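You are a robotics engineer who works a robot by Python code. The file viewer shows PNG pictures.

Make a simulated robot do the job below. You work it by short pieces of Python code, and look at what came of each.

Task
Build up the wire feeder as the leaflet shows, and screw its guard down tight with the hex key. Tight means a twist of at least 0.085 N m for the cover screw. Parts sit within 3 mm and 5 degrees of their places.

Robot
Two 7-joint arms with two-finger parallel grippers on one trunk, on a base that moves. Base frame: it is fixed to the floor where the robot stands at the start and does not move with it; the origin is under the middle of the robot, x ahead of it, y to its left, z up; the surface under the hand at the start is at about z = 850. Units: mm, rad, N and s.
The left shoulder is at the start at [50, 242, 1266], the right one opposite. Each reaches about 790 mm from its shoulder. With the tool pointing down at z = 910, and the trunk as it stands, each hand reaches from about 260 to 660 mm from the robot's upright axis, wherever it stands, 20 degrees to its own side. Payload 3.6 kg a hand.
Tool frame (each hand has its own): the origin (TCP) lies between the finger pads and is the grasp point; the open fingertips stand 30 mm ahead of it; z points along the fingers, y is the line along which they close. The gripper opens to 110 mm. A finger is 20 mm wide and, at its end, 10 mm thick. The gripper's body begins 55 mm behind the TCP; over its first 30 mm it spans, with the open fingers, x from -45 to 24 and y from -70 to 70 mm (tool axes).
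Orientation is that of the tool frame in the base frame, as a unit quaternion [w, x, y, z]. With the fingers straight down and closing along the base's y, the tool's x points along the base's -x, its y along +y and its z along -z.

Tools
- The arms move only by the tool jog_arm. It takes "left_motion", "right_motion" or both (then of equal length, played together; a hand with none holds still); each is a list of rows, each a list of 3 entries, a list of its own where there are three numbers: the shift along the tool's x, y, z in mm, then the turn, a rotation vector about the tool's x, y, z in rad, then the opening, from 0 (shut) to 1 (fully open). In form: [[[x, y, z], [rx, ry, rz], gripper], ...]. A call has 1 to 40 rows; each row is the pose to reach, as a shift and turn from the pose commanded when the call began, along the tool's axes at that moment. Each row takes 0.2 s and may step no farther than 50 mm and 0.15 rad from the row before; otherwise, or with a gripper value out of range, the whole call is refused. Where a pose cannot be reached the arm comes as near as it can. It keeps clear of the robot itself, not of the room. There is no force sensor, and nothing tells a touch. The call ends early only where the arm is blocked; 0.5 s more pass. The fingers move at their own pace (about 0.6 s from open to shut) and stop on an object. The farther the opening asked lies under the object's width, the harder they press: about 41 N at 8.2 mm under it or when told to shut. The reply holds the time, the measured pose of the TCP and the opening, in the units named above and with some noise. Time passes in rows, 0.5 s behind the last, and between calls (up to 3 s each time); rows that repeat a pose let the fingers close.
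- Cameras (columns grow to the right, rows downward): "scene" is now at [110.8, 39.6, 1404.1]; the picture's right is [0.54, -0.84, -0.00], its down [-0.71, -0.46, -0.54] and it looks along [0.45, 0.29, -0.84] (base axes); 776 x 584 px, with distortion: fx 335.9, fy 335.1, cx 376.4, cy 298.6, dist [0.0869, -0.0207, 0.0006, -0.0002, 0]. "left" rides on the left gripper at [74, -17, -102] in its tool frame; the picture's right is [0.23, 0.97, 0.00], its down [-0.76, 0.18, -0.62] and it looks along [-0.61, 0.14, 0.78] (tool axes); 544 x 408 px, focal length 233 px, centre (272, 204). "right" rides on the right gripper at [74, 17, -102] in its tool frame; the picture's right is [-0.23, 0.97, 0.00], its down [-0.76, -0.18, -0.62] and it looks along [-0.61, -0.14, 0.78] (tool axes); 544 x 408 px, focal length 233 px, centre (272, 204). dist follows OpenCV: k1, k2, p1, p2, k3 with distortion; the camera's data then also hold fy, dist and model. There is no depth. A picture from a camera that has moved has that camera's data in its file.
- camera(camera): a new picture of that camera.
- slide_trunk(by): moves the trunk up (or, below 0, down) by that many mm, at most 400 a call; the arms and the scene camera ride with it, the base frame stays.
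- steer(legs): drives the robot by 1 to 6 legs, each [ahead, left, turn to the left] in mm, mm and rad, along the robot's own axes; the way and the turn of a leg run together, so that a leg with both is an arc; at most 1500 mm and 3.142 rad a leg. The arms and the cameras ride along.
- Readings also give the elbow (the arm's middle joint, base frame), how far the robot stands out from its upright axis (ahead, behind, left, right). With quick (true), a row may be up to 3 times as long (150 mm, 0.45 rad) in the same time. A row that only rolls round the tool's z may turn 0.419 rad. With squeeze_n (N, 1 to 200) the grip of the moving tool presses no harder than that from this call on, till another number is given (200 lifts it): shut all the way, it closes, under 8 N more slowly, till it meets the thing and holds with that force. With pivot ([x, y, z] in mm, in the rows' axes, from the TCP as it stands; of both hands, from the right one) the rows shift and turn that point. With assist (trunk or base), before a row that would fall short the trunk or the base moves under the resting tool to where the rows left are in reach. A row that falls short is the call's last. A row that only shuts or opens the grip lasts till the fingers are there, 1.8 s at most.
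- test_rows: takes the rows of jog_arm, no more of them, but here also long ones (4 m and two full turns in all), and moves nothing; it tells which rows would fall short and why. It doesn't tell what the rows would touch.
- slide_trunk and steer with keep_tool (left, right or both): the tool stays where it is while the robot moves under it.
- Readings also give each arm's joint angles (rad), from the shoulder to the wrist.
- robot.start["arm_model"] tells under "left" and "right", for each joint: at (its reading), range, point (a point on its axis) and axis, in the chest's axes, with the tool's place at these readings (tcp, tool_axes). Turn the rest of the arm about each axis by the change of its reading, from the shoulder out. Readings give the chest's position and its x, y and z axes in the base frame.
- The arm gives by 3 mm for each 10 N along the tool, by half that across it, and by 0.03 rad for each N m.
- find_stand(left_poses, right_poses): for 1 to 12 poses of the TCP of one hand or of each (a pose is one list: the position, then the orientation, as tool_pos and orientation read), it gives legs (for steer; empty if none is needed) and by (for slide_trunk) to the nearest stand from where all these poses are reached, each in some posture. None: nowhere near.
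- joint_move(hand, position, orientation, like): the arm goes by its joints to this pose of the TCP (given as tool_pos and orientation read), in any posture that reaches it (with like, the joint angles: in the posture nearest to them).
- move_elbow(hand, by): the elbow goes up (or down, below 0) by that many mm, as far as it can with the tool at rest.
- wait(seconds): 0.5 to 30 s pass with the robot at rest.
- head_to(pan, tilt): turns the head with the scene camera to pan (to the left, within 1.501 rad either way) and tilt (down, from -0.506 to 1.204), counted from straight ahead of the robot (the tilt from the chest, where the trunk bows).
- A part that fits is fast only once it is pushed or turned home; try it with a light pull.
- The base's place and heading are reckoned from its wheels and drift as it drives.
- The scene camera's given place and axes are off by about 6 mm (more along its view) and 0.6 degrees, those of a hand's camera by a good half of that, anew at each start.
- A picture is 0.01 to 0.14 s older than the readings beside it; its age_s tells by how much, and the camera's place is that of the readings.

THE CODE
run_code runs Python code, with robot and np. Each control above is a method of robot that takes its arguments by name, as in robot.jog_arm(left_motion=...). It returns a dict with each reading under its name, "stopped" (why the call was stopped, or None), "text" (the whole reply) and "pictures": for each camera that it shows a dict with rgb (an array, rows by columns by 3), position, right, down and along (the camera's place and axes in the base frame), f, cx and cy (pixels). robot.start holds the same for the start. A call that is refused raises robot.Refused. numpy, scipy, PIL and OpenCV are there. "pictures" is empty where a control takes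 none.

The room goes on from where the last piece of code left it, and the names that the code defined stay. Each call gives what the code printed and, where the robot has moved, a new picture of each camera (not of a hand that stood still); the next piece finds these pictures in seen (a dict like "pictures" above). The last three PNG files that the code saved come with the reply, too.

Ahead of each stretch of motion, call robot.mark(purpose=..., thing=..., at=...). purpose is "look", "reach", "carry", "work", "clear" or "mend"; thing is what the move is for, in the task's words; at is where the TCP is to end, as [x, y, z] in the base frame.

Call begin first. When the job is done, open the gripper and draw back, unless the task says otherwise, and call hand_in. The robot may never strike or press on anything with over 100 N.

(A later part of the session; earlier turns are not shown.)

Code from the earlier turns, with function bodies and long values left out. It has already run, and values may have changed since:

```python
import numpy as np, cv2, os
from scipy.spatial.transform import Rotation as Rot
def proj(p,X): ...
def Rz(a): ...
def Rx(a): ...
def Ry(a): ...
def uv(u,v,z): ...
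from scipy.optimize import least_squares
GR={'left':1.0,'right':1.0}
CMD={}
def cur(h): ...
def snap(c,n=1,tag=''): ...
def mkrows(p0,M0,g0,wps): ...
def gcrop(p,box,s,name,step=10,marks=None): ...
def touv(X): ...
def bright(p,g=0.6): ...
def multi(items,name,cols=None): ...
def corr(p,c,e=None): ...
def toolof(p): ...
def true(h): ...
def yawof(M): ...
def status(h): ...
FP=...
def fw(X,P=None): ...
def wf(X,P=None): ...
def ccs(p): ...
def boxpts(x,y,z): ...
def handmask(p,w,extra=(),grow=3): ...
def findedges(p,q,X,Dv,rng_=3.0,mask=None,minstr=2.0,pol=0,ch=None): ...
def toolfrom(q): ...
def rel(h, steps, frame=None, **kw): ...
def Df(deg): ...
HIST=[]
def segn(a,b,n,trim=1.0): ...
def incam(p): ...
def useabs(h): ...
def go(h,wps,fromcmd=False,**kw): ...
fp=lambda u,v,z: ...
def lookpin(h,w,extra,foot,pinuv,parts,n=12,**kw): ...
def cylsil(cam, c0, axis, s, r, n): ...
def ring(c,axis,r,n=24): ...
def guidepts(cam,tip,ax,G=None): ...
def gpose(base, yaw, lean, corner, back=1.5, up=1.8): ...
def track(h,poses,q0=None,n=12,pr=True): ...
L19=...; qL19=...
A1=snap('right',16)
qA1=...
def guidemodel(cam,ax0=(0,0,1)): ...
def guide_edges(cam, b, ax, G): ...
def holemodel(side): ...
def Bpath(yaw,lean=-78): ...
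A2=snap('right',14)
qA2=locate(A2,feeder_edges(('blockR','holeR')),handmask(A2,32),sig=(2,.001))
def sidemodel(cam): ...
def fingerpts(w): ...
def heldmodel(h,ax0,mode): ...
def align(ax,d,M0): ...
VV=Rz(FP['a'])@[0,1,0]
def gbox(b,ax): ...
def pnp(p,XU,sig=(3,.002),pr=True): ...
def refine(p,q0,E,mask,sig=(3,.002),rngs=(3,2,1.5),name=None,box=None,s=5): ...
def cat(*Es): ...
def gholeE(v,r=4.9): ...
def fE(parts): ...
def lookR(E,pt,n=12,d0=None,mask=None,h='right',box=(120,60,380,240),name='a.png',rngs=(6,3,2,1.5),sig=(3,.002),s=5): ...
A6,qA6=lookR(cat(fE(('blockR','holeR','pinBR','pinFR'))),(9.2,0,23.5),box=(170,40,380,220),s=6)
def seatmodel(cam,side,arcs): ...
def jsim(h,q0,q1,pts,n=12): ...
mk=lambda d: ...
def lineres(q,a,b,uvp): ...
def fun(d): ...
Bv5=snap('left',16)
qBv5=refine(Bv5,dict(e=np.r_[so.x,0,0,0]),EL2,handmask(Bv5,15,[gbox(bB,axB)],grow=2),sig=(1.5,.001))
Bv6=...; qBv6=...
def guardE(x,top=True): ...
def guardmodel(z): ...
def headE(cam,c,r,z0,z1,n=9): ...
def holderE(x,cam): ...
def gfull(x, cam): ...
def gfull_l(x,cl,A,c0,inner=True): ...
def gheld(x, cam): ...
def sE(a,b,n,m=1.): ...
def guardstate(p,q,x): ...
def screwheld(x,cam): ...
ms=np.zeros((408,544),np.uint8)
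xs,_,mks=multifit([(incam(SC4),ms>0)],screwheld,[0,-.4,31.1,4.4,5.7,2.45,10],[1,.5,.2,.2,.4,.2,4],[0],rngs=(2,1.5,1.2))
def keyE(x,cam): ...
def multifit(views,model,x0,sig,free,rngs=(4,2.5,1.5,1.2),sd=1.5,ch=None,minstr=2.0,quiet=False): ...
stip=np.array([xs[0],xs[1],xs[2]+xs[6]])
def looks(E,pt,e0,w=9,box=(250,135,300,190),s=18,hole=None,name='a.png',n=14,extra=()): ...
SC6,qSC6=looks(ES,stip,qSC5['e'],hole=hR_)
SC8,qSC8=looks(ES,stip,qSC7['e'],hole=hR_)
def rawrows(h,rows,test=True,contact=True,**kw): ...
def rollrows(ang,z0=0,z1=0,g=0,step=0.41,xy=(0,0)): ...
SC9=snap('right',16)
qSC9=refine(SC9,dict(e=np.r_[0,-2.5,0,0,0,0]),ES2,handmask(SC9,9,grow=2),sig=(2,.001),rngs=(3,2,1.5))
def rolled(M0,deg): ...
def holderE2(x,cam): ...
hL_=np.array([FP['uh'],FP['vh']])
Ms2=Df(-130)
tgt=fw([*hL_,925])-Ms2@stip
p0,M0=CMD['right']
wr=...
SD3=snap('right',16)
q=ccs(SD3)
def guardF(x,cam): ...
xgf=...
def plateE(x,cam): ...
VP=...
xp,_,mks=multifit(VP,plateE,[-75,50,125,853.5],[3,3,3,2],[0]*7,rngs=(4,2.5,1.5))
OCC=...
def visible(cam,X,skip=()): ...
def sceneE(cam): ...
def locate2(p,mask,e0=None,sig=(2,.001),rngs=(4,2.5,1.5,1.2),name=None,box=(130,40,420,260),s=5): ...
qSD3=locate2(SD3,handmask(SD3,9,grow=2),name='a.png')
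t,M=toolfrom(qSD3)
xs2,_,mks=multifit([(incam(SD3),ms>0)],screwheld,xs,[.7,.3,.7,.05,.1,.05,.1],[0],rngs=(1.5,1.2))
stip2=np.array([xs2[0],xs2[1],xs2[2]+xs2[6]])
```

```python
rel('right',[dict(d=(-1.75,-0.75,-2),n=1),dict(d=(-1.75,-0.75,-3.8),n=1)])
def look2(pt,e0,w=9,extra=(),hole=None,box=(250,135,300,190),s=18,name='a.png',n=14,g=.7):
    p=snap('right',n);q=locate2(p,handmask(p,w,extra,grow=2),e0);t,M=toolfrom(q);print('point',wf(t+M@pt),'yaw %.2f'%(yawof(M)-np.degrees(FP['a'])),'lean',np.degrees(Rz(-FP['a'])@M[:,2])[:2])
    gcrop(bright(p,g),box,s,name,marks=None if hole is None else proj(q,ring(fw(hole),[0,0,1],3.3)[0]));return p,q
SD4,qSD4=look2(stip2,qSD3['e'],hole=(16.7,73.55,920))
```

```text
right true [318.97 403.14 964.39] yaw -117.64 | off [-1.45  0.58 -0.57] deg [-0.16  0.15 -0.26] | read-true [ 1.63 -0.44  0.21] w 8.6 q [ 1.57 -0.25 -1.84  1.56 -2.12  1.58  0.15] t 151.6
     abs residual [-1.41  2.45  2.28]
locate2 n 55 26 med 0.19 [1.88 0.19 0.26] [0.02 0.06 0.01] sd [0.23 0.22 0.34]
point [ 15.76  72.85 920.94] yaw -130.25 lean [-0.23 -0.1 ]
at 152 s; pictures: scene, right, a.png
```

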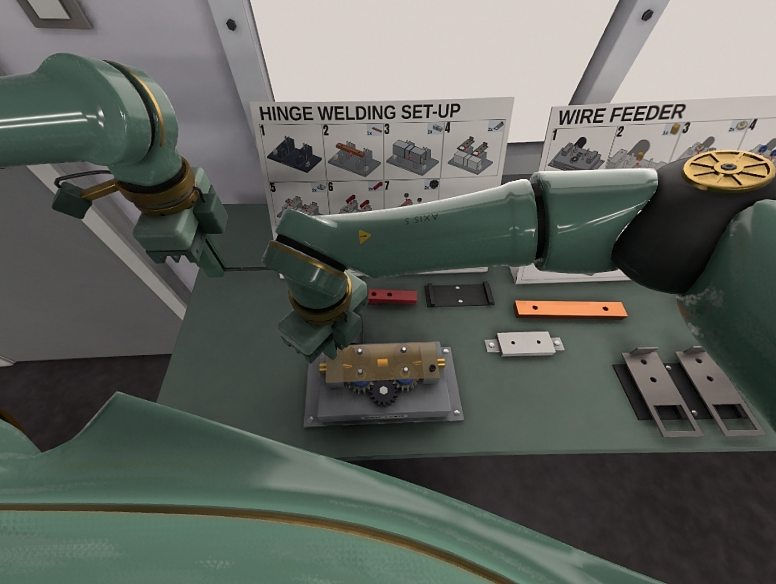

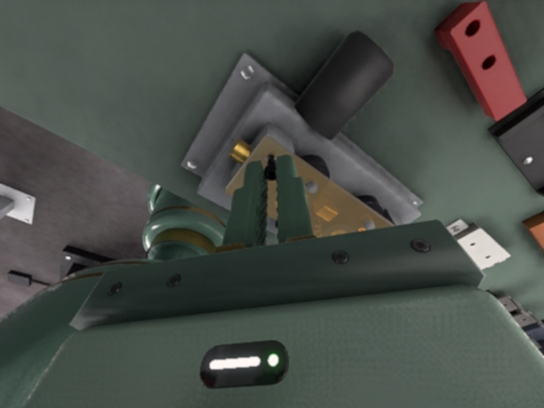

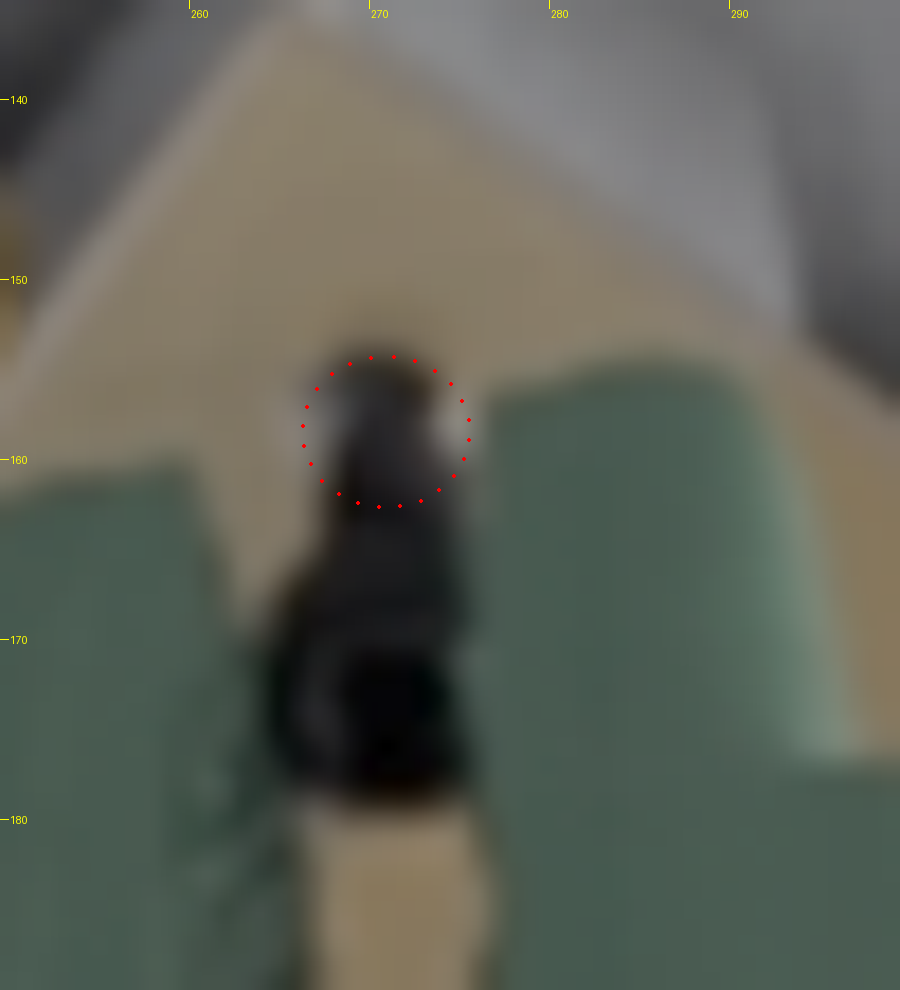

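```python
rel('right',[dict(d=(1.05,0.35,-0.3),n=1),dict(d=(1.05,0.35,-4.4),n=2)])
SD5,qSD5=look2(stip2,qSD4['e'],hole=(16.7,73.55,920))
```

```text
right true [322.69 403.76 963.45] yaw -117.68 | off [1.32 0.64 2.89] deg [ 0.    0.06 -0.3 ] | read-true [-1.29  1.24 -0.95] w 8.5 q [ 1.56 -0.25 -1.84  1.55 -2.13  1.57  0.15] t 152.4
     abs residual [1.36 2.51 5.74]
locate2 n 56 22 med 0.18 [-0.13  0.86 -0.22] [0.01 0.05 0.03] sd [0.23 0.22 0.32]
point [ 17.84  73.79 919.51] yaw -130.27 lean [-0.1   0.03]
at 152 s; pictures: scene, a.png
```

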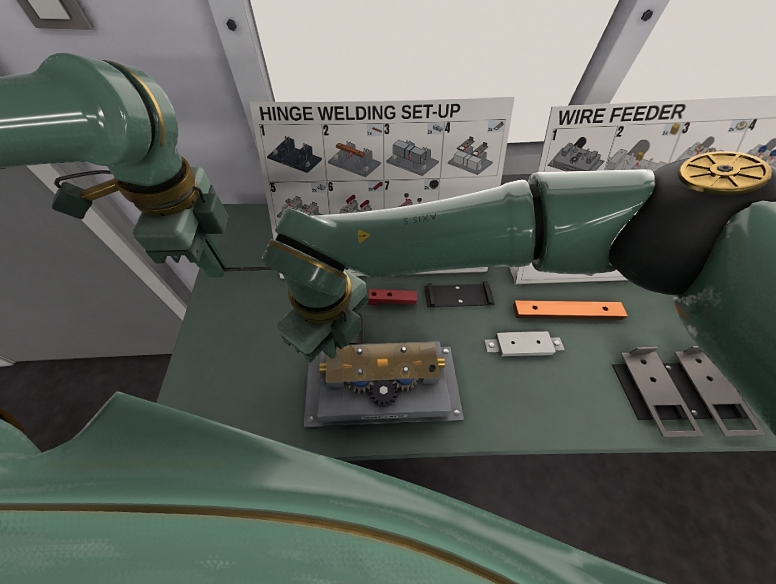

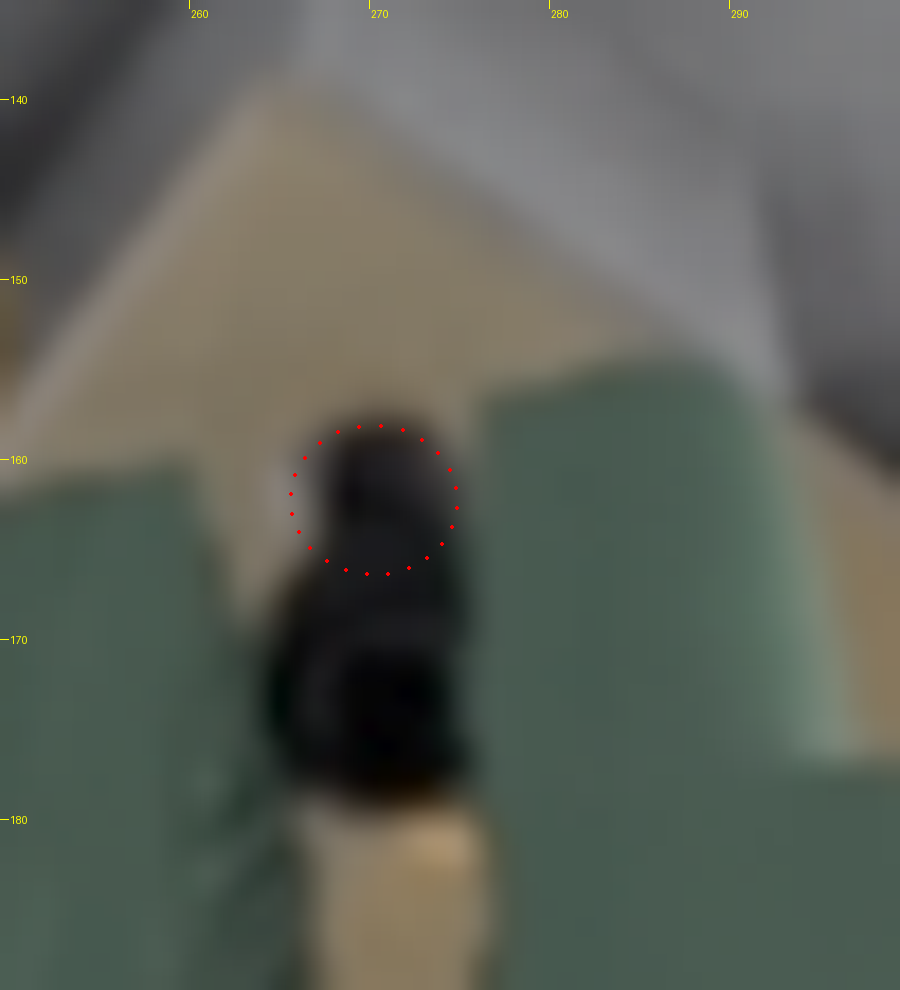

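```python
HIST[-1]['contact']=True
rel('right',[dict(d=(0,0,2.0),n=1),dict(d=(-0.8,-0.45,2.0),n=1),dict(d=(-0.8,-0.45,-2.0),n=2)])
SD6,qSD6=look2(stip2,qSD5['e'],hole=(16.7,73.55,920))
```

```text
right true [321.87 401.91 958.75] yaw -117.76 | off [ 1.17 -0.6   0.19] deg [-0.18  0.19 -0.38] | read-true [ 0.43  0.59 -1.05] w 8.5 q [ 1.55 -0.25 -1.85  1.54 -2.13  1.57  0.15] t 153.6
     abs residual [1.2  1.28 3.04]
locate2 n 56 19 med 0.19 [ 0.61  1.28 -0.67] [-0.    0.03  0.08] sd [0.23 0.23 0.33]
point [ 17.4   72.22 914.36] yaw -130.30 lean [-0.26 -0.13]
at 154 s; pictures: scene, right, a.png
```

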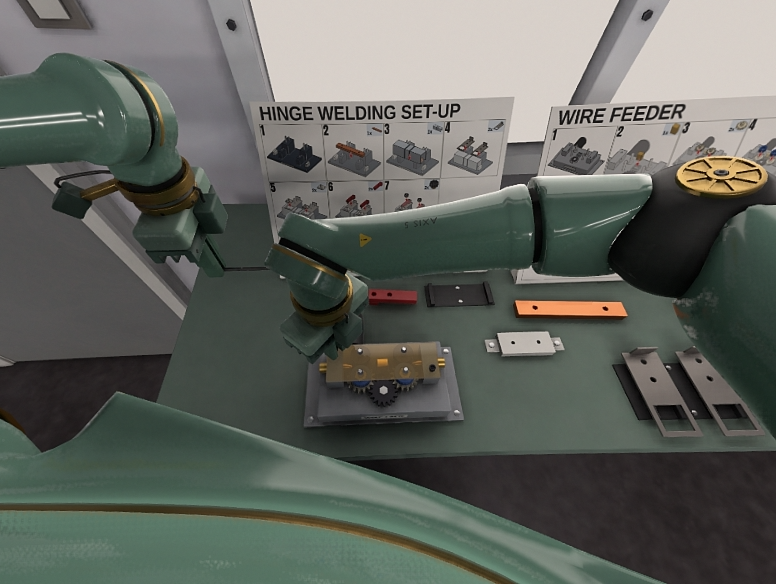

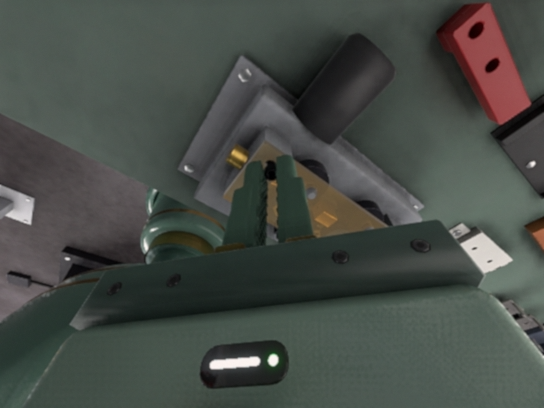

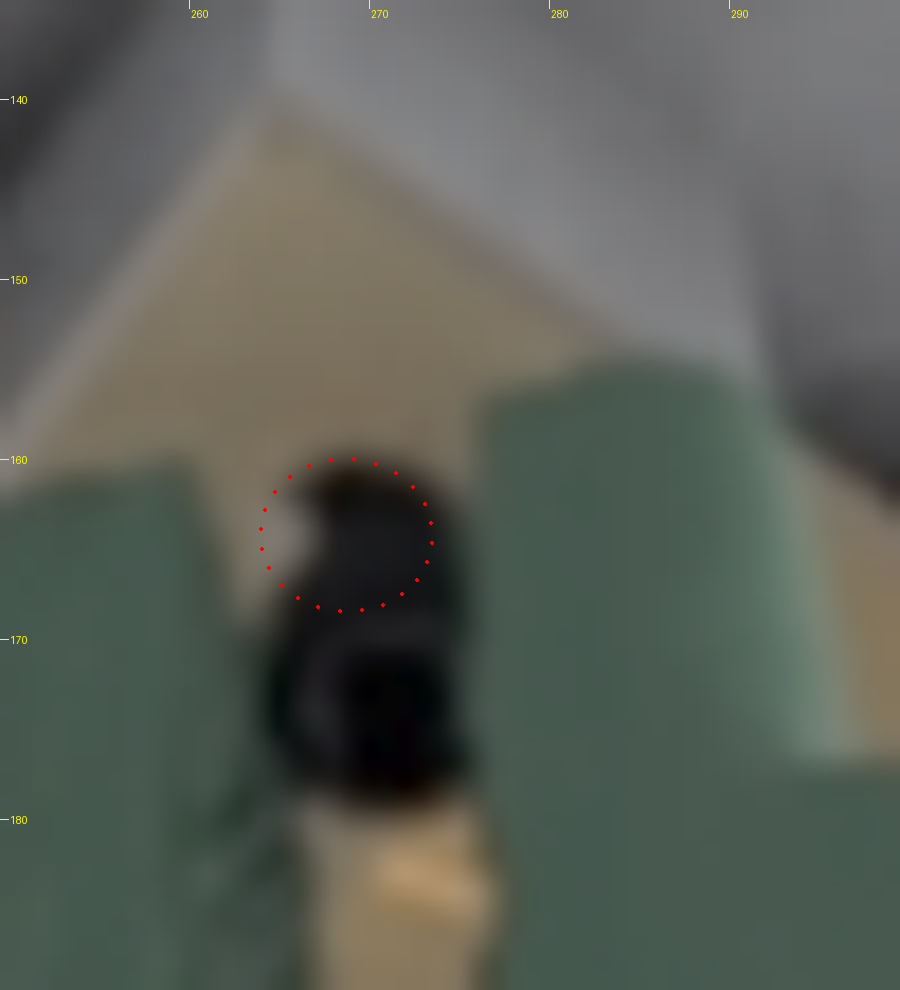

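```python
rel('right',[dict(d=(-0.2,0.35,-1.0),n=1),dict(d=(-0.2,0.35,-4.3),n=2)])
HIST[-1]['contact']=True
SD7,qSD7=look2(stip2,qSD6['e'],hole=(16.7,73.55,920))
```

```text
right true [321.24 402.1  954.07] yaw -117.58 | off [ 0.82 -0.71 -0.19] deg [-0.1   0.08 -0.2 ] | read-true [-0.84  1.2   0.53] w 8.7 q [ 1.55 -0.25 -1.86  1.54 -2.13  1.56  0.15] t 154.4
     abs residual [0.84 1.17 2.66]
locate2 n 54 19 med 0.19 [-0.19  1.56  0.41] [-0.01  0.03  0.01] sd [0.23 0.23 0.34]
point [ 16.14  73.09 910.77] yaw -130.19 lean [-0.13 -0.08]
at 154 s; pictures: scene, right, a.png
```

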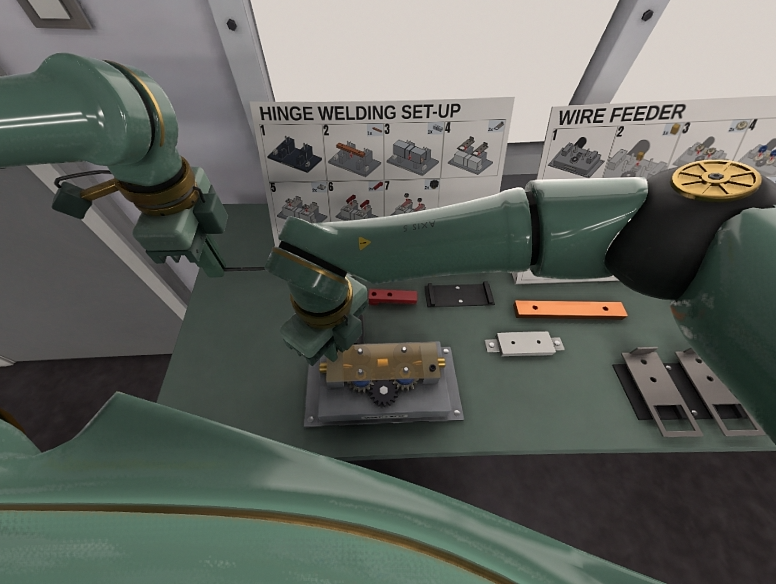

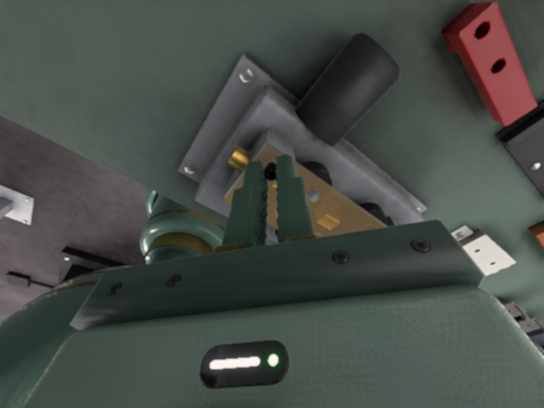

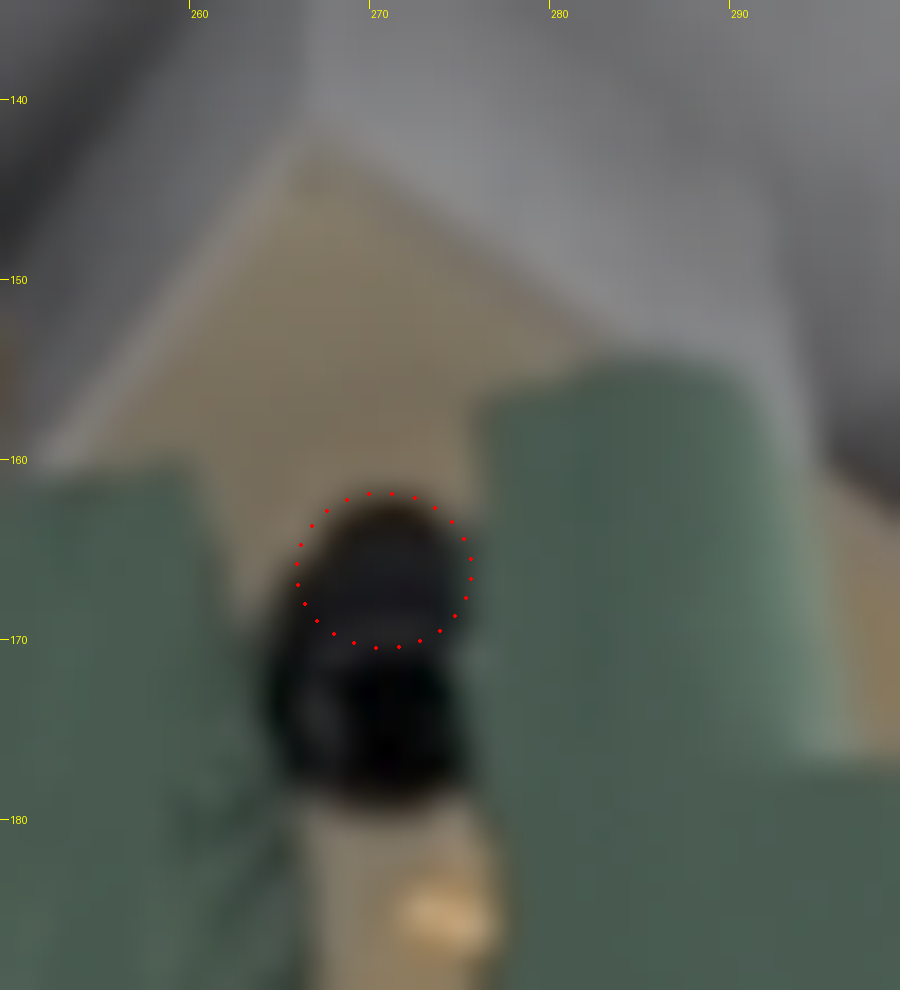

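```python
robot.mark(purpose='work',thing='second screw',at=[float(a) for a in cur('right')[0]])
r=rawrows('right',rollrows(2.6,1.2,2.0))
SD8,qSD8=look2(stip2,None,hole=(16.7,73.55,920),box=(150,40,400,260),s=5)
```

```text
!! right joints allow a turn about the tool's z of: [0.698, -5.76]
right true [321.93 406.43 953.39] yaw 93.67 | off [1.51 3.62 1.13] deg [ 0.33 -0.29  0.02] | read-true [-0.93 -1.33  0.11] w 8.7 q [ 1.3  -0.21 -1.64  1.54 -2.53  1.9   2.55] t 156.4
locate2 n 70 27 med 0.18 [-0.91 -2.52  1.08] [-0.01 -0.05  0.04] sd [0.15 0.15 0.16]
point [ 17.52  73.74 910.72] yaw 81.10 lean [0.4  0.23]
at 156 s; pictures: scene, right, a.png
```

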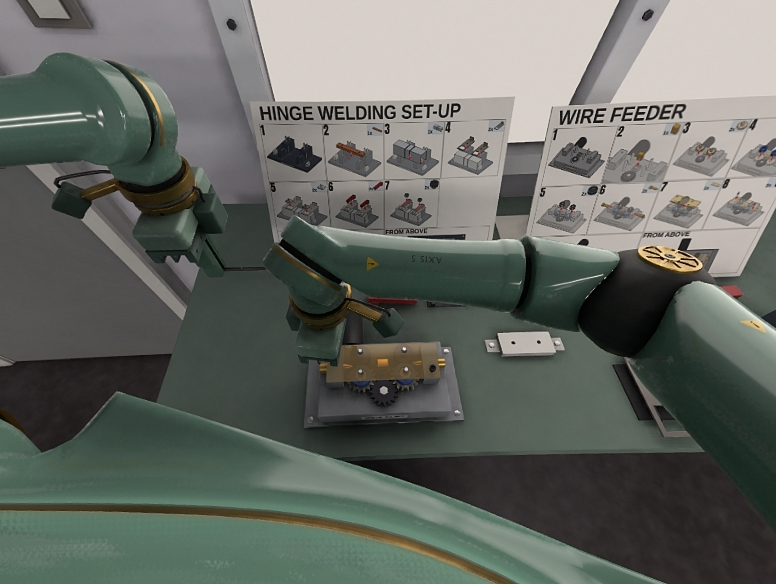

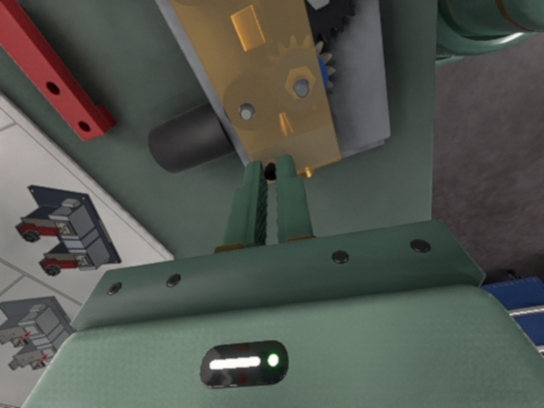

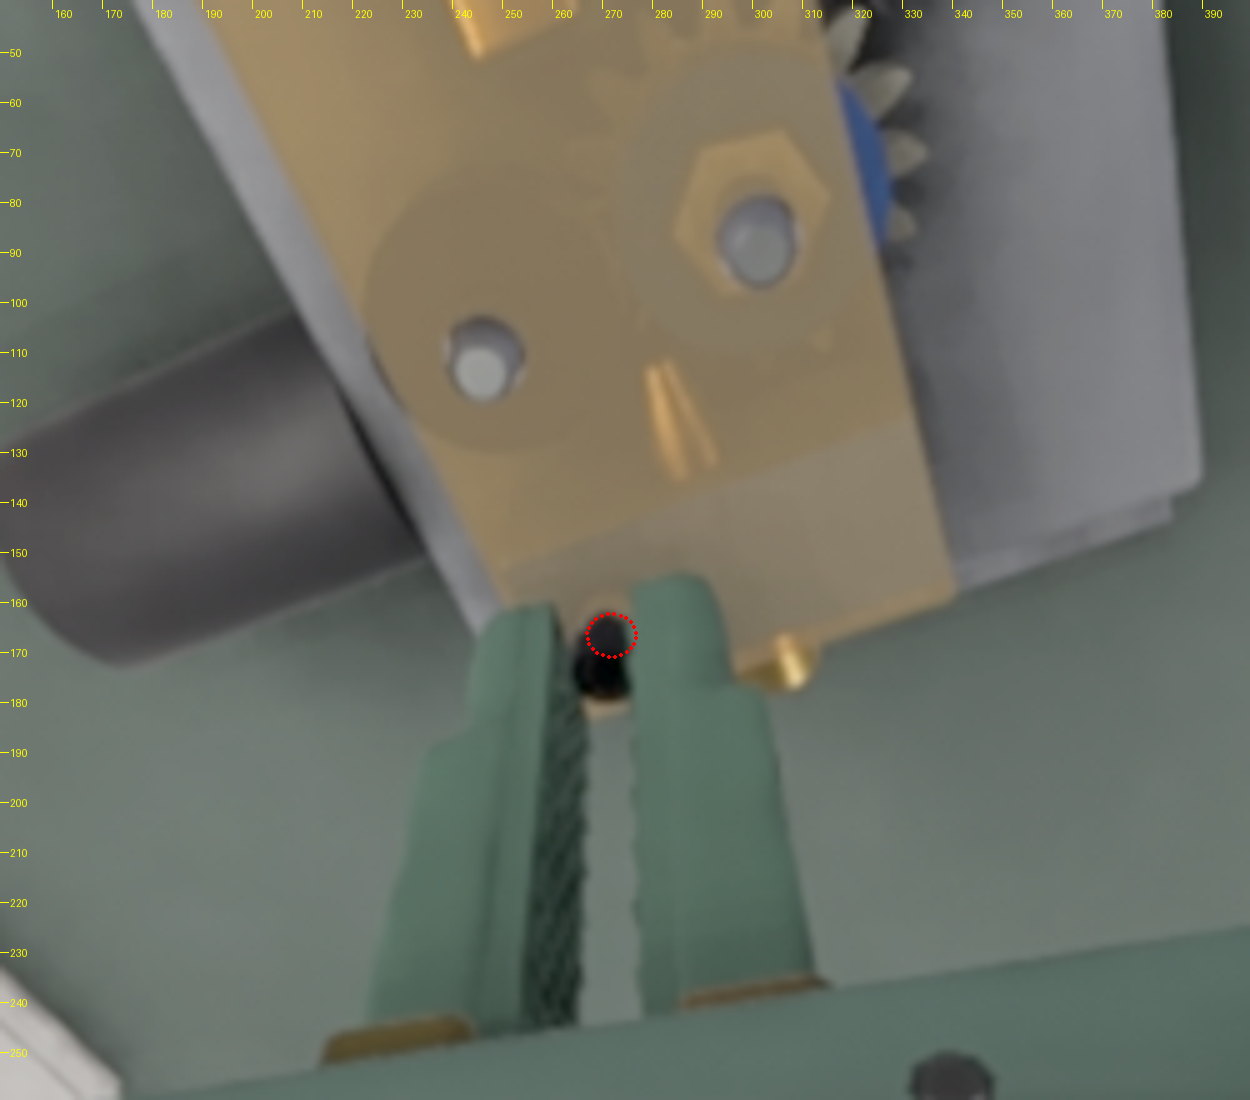

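```python
HANDPTS=np.array(boxpts((-10,10),(-24,24),(30,0))+boxpts((-24,24),(-60,60),(-55,-115))+boxpts((-45,),(-22,22),(-58,-115))+boxpts((52,98),(-8,42),(-80,-128))+boxpts((-45,45),(-45,45),(-190,)),float)
def pathcheck(h,wps,p0=None):
    p0,M0=p0 or CMD[h];rows,_=mkrows(p0,M0,GR[h],wps);P_=HANDPTS*[1,1 if h=='right' else -1,1]
    for i,r in enumerate(rows):
        p=p0+M0@r[0];M=M0@Rot.from_rotvec(r[1]).as_matrix();W=np.array([touv(x) for x in p+P_@M.T]);k=W[:,2].argmin()
        print(i+1,'tcp',np.round(touv(p)),'low',np.round(W[k]),'leaflet gap %.0f'%np.min((602+(W[:,2]-850)*.577-W[:,0])*.866),'vmax %.0f'%W[:,1].max())
S12=snap('scene',16);qS12=refine(S12,dict(),fE(('pinBR','pinFR','pinFL','nut')),None,sig=(2,.0005),rngs=(2,1.5))
tl,Ml=true('left');ktipL=np.array([12.2,-0.1,28.2])
def keypts(T,a,b): return np.array([T+a*s for s in np.linspace(0,93.2,12)]+[T+a*93.2+b*s for s in np.linspace(8,34,4)])
KP=keypts(tl+Ml@ktipL,-Ml[:,0],Ml[:,1]);print(touv(KP[0]),touv(KP[11]),touv(KP[-1]))
gcrop(bright(S12,.6),(195,225,300,290),12,'a.png',marks=proj(qS12,KP))
zR=Ml[:,0].copy();xR=Ml[:,1].copy();MH=np.c_[xR,np.cross(zR,xR),zR];pH=KP[0]-56*zR
useabs('right');p0,M0=CMD['right'];rv=Rot.from_matrix(M0.T@MH).as_rotvec();mid=lambda s:M0@Rot.from_rotvec(rv*s).as_matrix();print(np.degrees(np.linalg.norm(rv)))
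wr=[dict(g=0.17,n=1),dict(n=1),dict(p=p0+[0,0,24],n=1),dict(p=uv(445,300,1022),M=mid(.42),g=0.24,n=7),dict(p=pH-95*zR,M=MH,n=9),dict(p=pH-22*zR,n=3)]
pathcheck('right',wr);track('right',[(w['p'],w.get('M',M0 if i==0 else MH)) for i,w in enumerate(wr[2:])]);go('right',wr+[dict(p=pH,n=1)],True,test=True)
```

```text
refine n 60 med 0.18 [-0.26 -0.28  1.11] [-0. -0. -0.]
[ 499.29  494.56 1013.55] [ 498.52  401.36 1013.86] [ 532.51  401.08 1013.93]
125.35053006387396
1 tcp [402. 320. 952.] low [427. 326. 922.] leaflet gap 188 vmax 373
2 tcp [402. 320. 952.] low [427. 326. 922.] leaflet gap 188 vmax 373
3 tcp [402. 320. 976.] low [427. 326. 946.] leaflet gap 200 vmax 373
4 tcp [408. 317. 983.] low [385. 312. 950.] leaflet gap 197 vmax 360
5 tcp [414. 315. 989.] low [395. 309. 955.] leaflet gap 194 vmax 351
6 tcp [420. 312. 996.] low [404. 307. 960.] leaflet gap 191 vmax 344
7 tcp [ 426.  309. 1002.] low [414. 306. 965.] leaflet gap 189 vmax 336
8 tcp [ 433.  306. 1009.] low [423. 305. 970.] leaflet gap 187 vmax 330
9 tcp [ 439.  303. 1015.] low [432. 304. 976.] leaflet gap 186 vmax 330
10 tcp [ 445.  300. 1022.] low [441. 303. 983.] leaflet gap 185 vmax 330
11 tcp [ 451.  305. 1021.] low [450. 310. 982.] leaflet gap 182 vmax 337
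12 tcp [ 457.  310. 1020.] low [459. 318. 982.] leaflet gap 180 vmax 344
13 tcp [ 463.  315. 1019.] low [467. 326. 982.] leaflet gap 169 vmax 350
14 tcp [ 469.  319. 1018.] low [475. 334. 982.] leaflet gap 153 vmax 355
15 tcp [ 474.  324. 1018.] low [458. 252. 975.] leaflet gap 133 vmax 360
16 tcp [ 480.  329. 1017.] low [474. 260. 968.] leaflet gap 115 vmax 364
17 tcp [ 486.  334. 1016.] low [490. 268. 963.] leaflet gap 97 vmax 368
18 tcp [ 492.  339. 1015.] low [506. 278. 958.] leaflet gap 81 vmax 371
19 tcp [ 498.  344. 1014.] low [474. 289. 954.] leaflet gap 67 vmax 374
20 tcp [ 498.  368. 1014.] low [474. 313. 954.] leaflet gap 67 vmax 398
21 tcp [ 498.  392. 1014.] low [474. 337. 954.] leaflet gap 66 vmax 422
22 tcp [ 499.  417. 1014.] low [474. 362. 954.] leaflet gap 66 vmax 447
  q [ 1.34 -0.21 -1.62  1.58 -2.51  1.94  2.55] e 0.000 elbow [ 337.   39. 1170.] wrist [ 402.  321. 1166.]
  q [ 1.2   0.2  -1.47  1.97 -2.62  1.26  2.21] e 0.000 elbow [ 291.  -79. 1128.] wrist [ 376.  196. 1165.]
  q [ 0.86  0.02 -1.18  1.18 -1.11  1.05 -0.33] e 0.000 elbow [ 259.   -8. 1048.] wrist [ 496.  154. 1015.]
  q [ 0.86 -0.17 -1.21  1.03 -1.13  0.98 -0.33] e 0.000 elbow [ 271.   50. 1054.] wrist [ 497.  227. 1014.]
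[23] every row is in reach
at 156 s; pictures: scene, a.png
```

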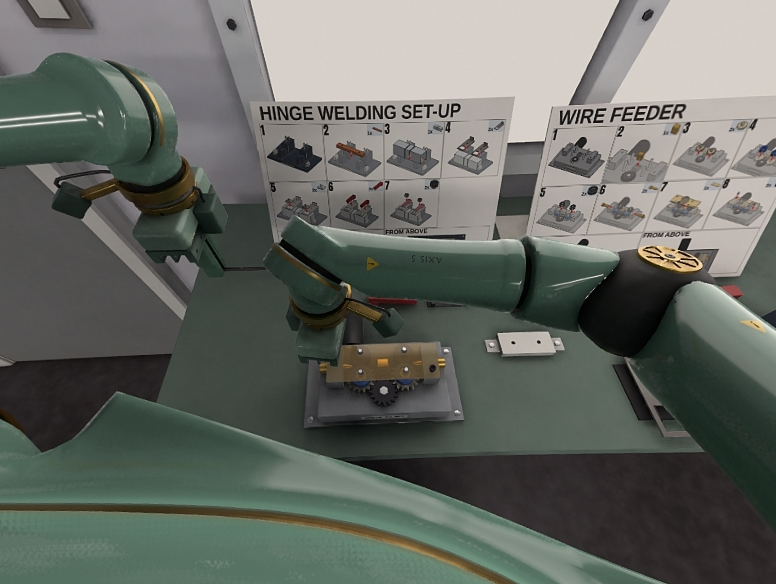

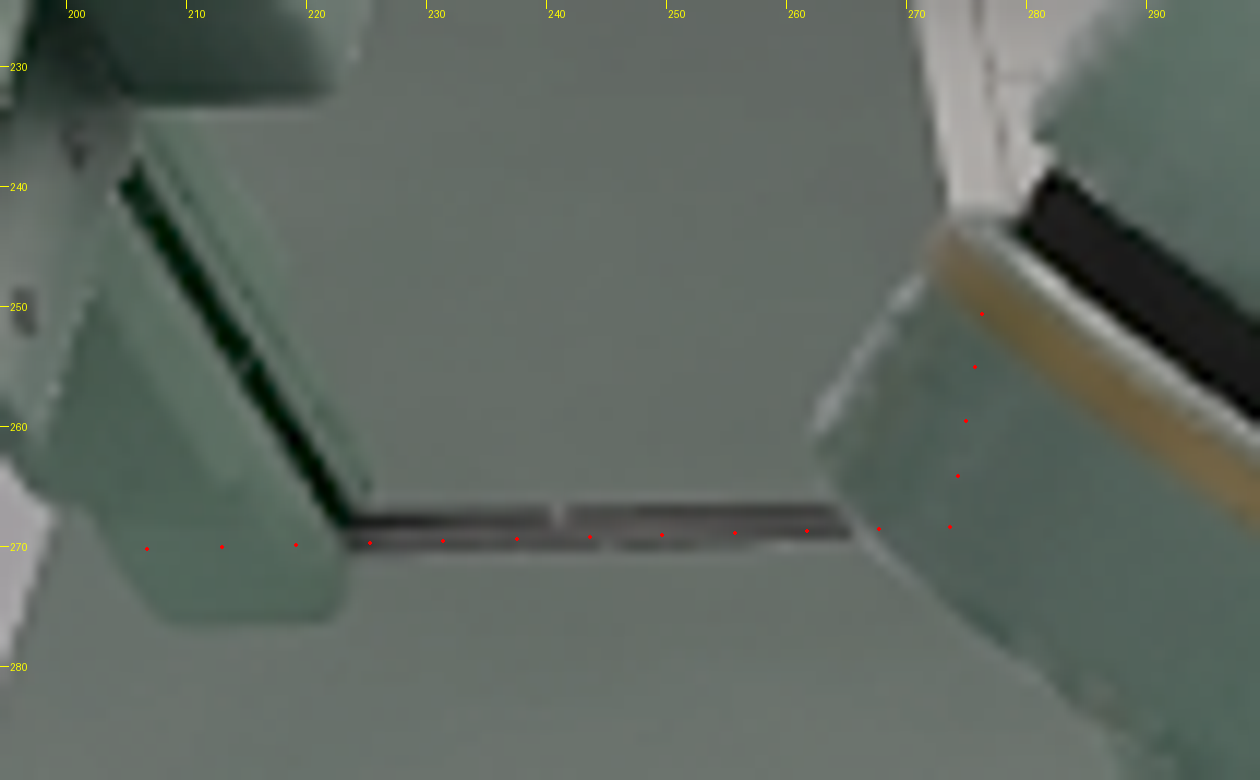

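```python
robot.mark(purpose='reach',thing='hex key',at=[float(a) for a in pH])
go('right',wr,True)
H1=snap('right',16);qH1=ccs(H1);tl,Ml=true('left');KP=keypts(tl+Ml@ktipL,-Ml[:,0],Ml[:,1])
gcrop(bright(H1,.7),(190,60,370,260),6,'a.png',marks=proj(qH1,KP))
S13=snap('scene',16);qS13=ccs(S13);t,M=toolof(H1)
gcrop(bright(S13,.6),(195,215,315,300),11,'b.png',marks=proj(qS13,np.r_[KP,t+np.array(boxpts((-9.1,9.1),(-13,13),(30,)))@M.T]))
```

```text
right true [ 392.34  519.32 1013.75] yaw -48.55 | off [ 0.19  1.27 -0.06] deg [0.28 0.03 0.04] | read-true [-0.34  1.08  0.35] w 25.7 q [ 0.85 -0.18 -1.19  1.02 -1.15  0.99 -0.34] t 161.6
     abs residual [-0.36  2.68  2.06]
at 162 s; pictures: scene, right, a.png, b.png
```

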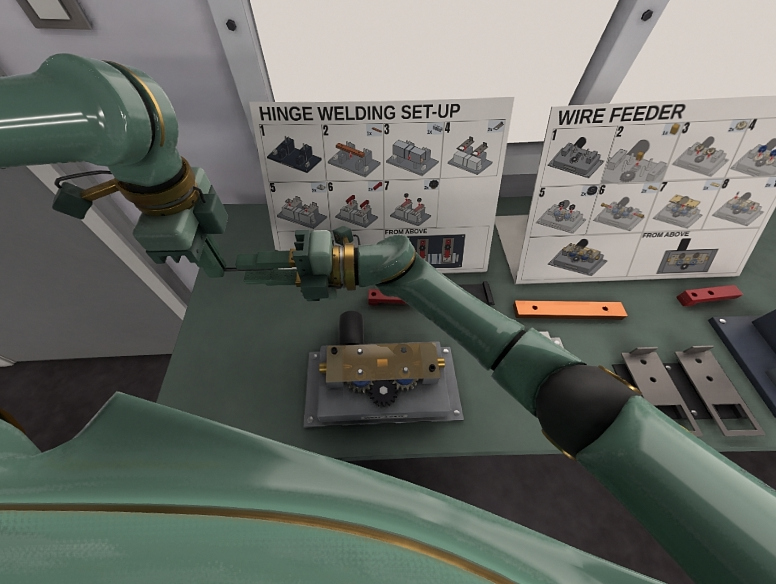

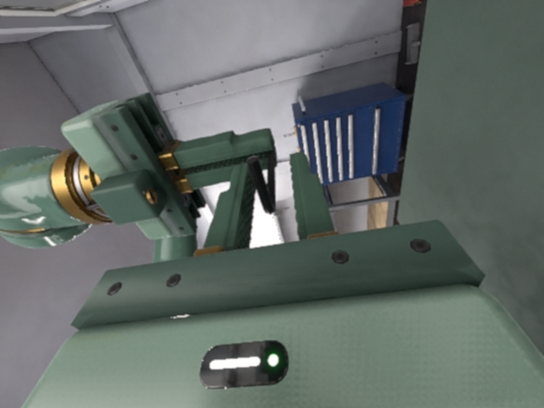

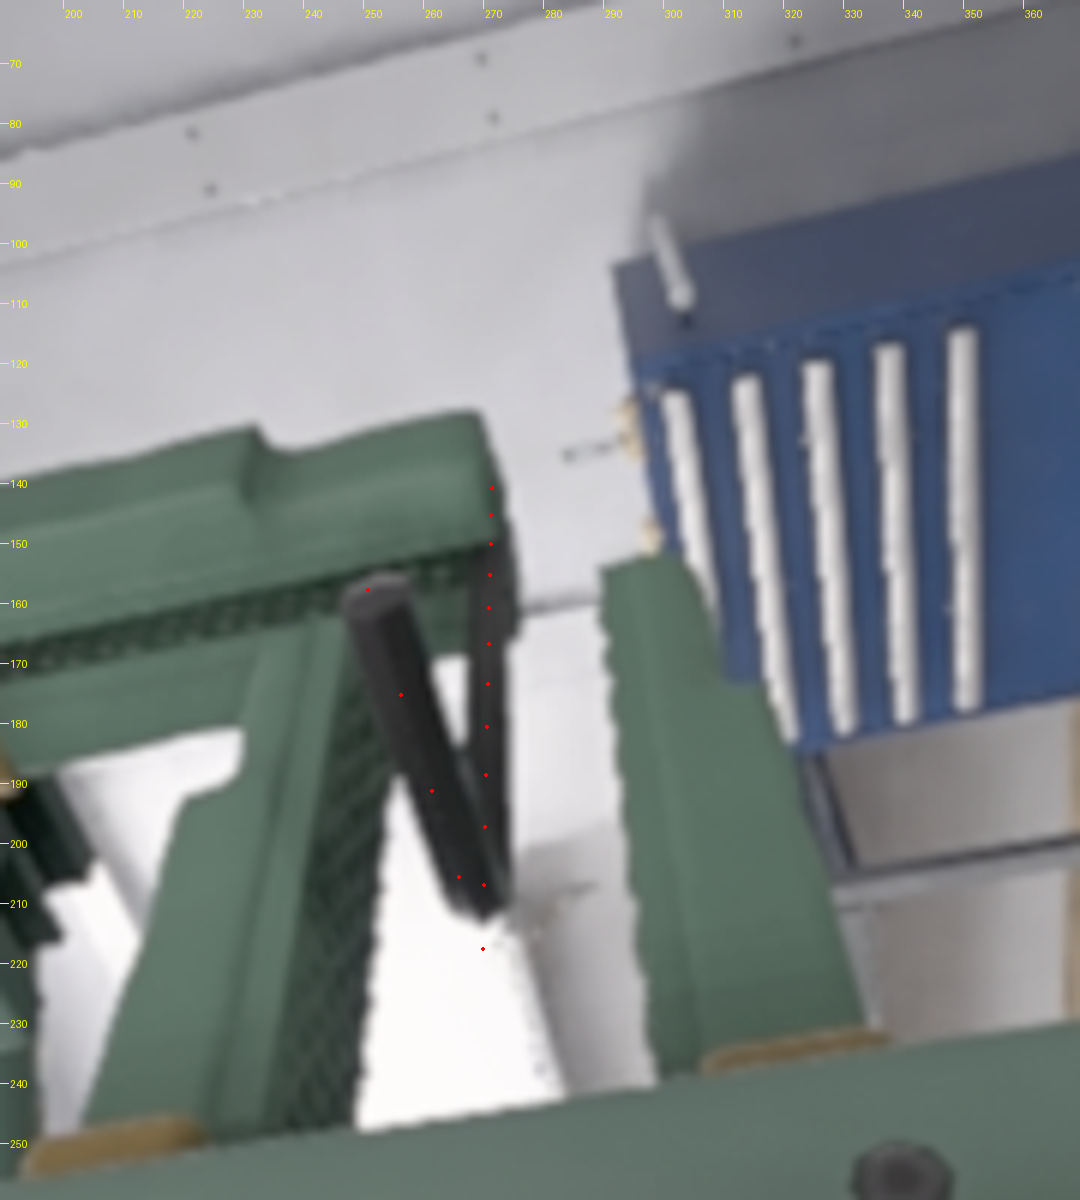

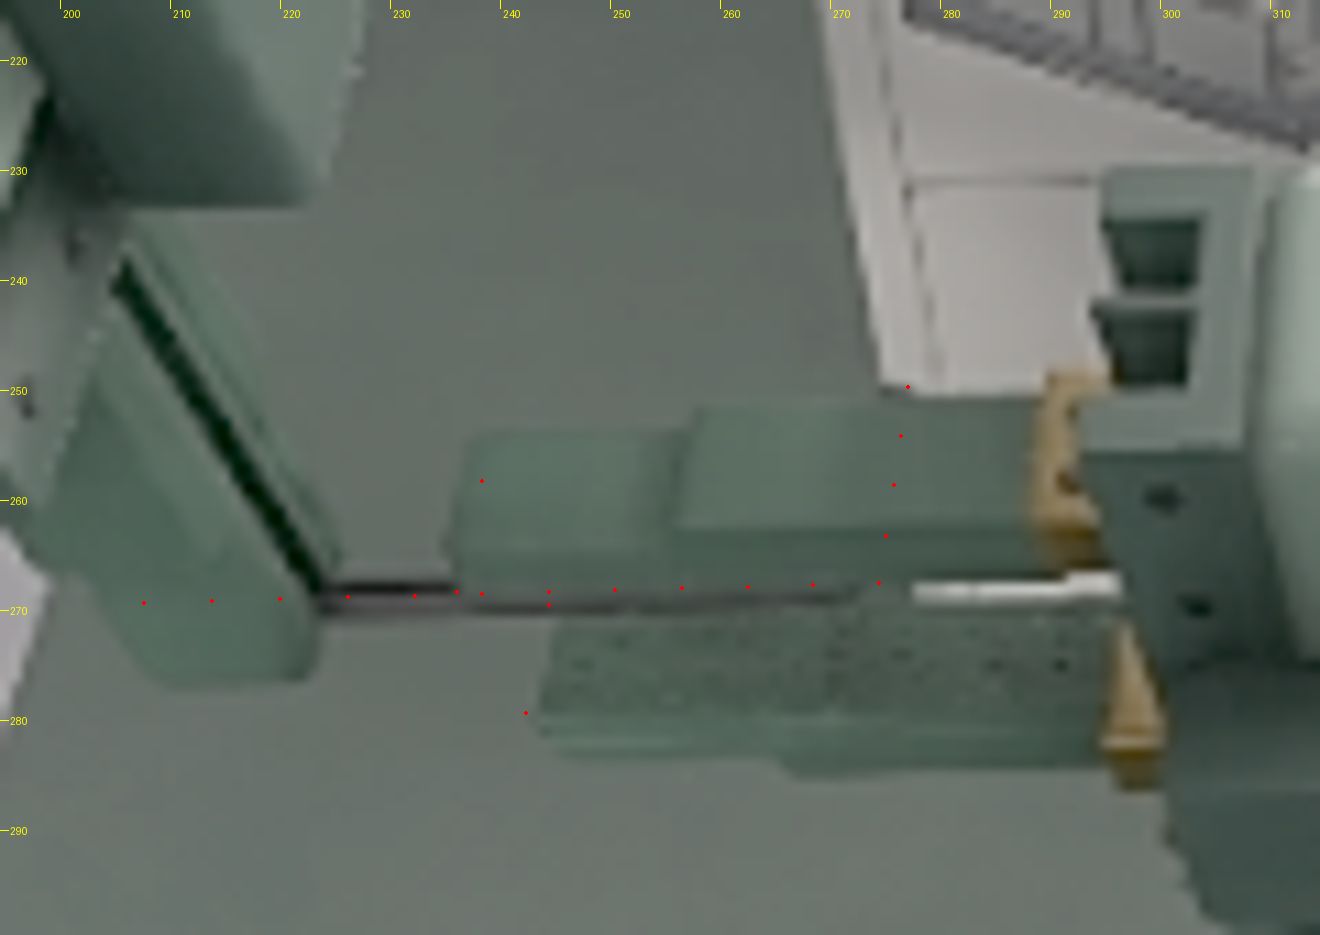

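```python
def keyheld(x,cam):
    # x: tip x,y,z ; pitch(about y), yaw(about x), roll(about z) in deg ; L ; S ; r
    A=Ry(np.radians(x[3]))@Rx(np.radians(x[4]))@Rz(np.radians(x[5]));T=np.array(x[:3]);Lk,Sk,r=x[6:9];a=-A[:,2];b=A[:,0];E=[]
    for b0,ax,s in[(T,a,np.linspace(KS0,Lk-9,24)),(T+a*Lk,b,np.linspace(9,Sk-2,10))]:
        X=cylsil(cam,b0,ax,s,[r]*len(s),0);E.append((X,np.tile(ax,(len(X),1))))
    e=T+a*Lk+b*Sk;X,Dv=ring(e,b,r*.95,16);v=cam-e;k=((X-e)@v)<0;E.append((X[k],Dv[k]))
    if KS0<5:
        X,Dv=ring(T,a,r*.95,12);v=cam-T;k=((X-T)@v)>0;E.append((X[k],Dv[k]))
    return cat(*E)
KS0=23
t,M=toolof(H1);A0=M.T@np.c_[Ml[:,1],np.cross(Ml[:,0],Ml[:,1]),Ml[:,0]];eu=Rot.from_matrix(A0).as_euler('YXZ',degrees=True);x0=np.r_[M.T@(KP[0]-t),eu,93.2,34,2.2];print(x0)
xkr,_,mks=multifit([(incam(H1),None)],keyheld,x0,[1.5,1.5,1.5,.5,1,4,.3,.3,.15],[0],rngs=(2.5,1.5,1.2))
gcrop(bright(H1,.55),(235,130,295,225),12,'a.png',marks=mks[0])
# scene: the right fingers' edges against the key
def fingE(x,cam):
    E=[]
    for s,xx,yy in[(1,-9.1,12.85+9.5),(-1,9.1,-12.85-9.5)]: E.append(segn(np.array([xx,yy,26]),np.array([xx,yy,6]),8,0))
    return cat(*E)
print('key line in scene, rows at cols 228,232:',[ (lambda c:(np.sum(c*np.arange(263,275))/c.sum()))(np.clip(np.median(S13['rgb'][272:275,u,1])-S13['rgb'][263:275,u,1].astype(float),0,None)) for u in (228,232)])
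```

```text
[ 0.81  0.15 75.32  0.06 -0.32 -0.01 93.2  34.    2.2 ]
x [ 1.01 -0.37 75.13  0.13  0.29 -0.07 93.21 34.01  2.26] sd [0.94 0.36 1.13 0.42 0.2  0.28 0.3  0.28 0.04]
cam shifts [[-0.01, 0.01, 0.01]] n [65]
key line in scene, rows at cols 228,232: [np.float64(268.71527777777777), np.float64(268.587786259542)]
at 162 s; pictures: a.png
```

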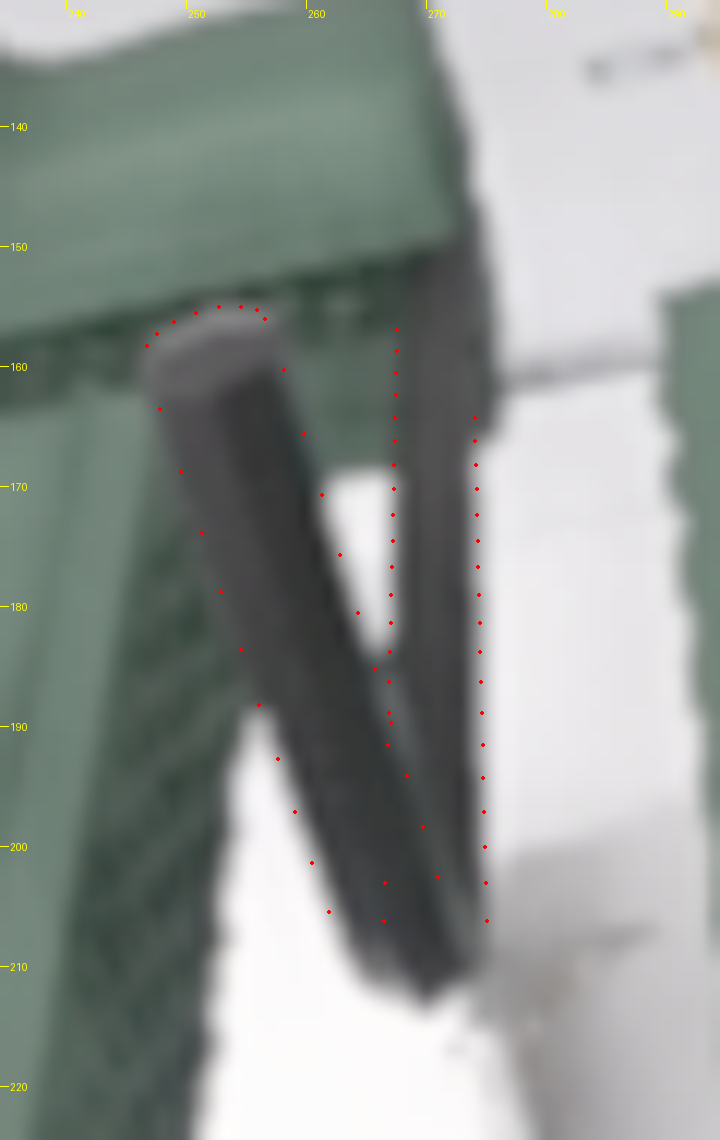

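```python
CMD['right']=(t,M)
robot.mark(purpose='reach',thing='hex key',at=[float(a) for a in t+M@[1.1,0,19]])
go('right',[dict(p=t+M@[1.1,0.1,19.0],M=M,g=0.13,n=3),dict(n=1),dict(g=0,n=1),dict(n=1)],True,squeeze_n=200)
status('left')
H2=snap('right',16);gcrop(bright(H2,.6),(215,110,335,260),8,'a.png')
S14=snap('scene',12);gcrop(bright(S14,.6),(195,215,315,300),11,'b.png')
```

```text
right true [ 389.67  538.84 1015.56] yaw 3.98 | off [0.38 0.73 1.87] deg [ 0.24  0.15 -0.05] | read-true [ 1.43  0.66 -2.06] w 4.7 q [ 0.85 -0.24 -1.19  0.94 -1.15  0.99 -0.37] t 163.4
     abs residual [0.07 3.42 4.  ]
left true [ 378.91  582.19 1041.89] yaw -77.51 | off [-0.3   2.02 -1.11] deg [-0.1  -0.12 -0.13] | read-true [ 0.89 -0.19  0.01] w 4.4 q [ 1.43  1.35 -1.44  2.29  2.06 -1.86  0.31] t 163.4
at 163 s; pictures: scene, right, a.png, b.png
```

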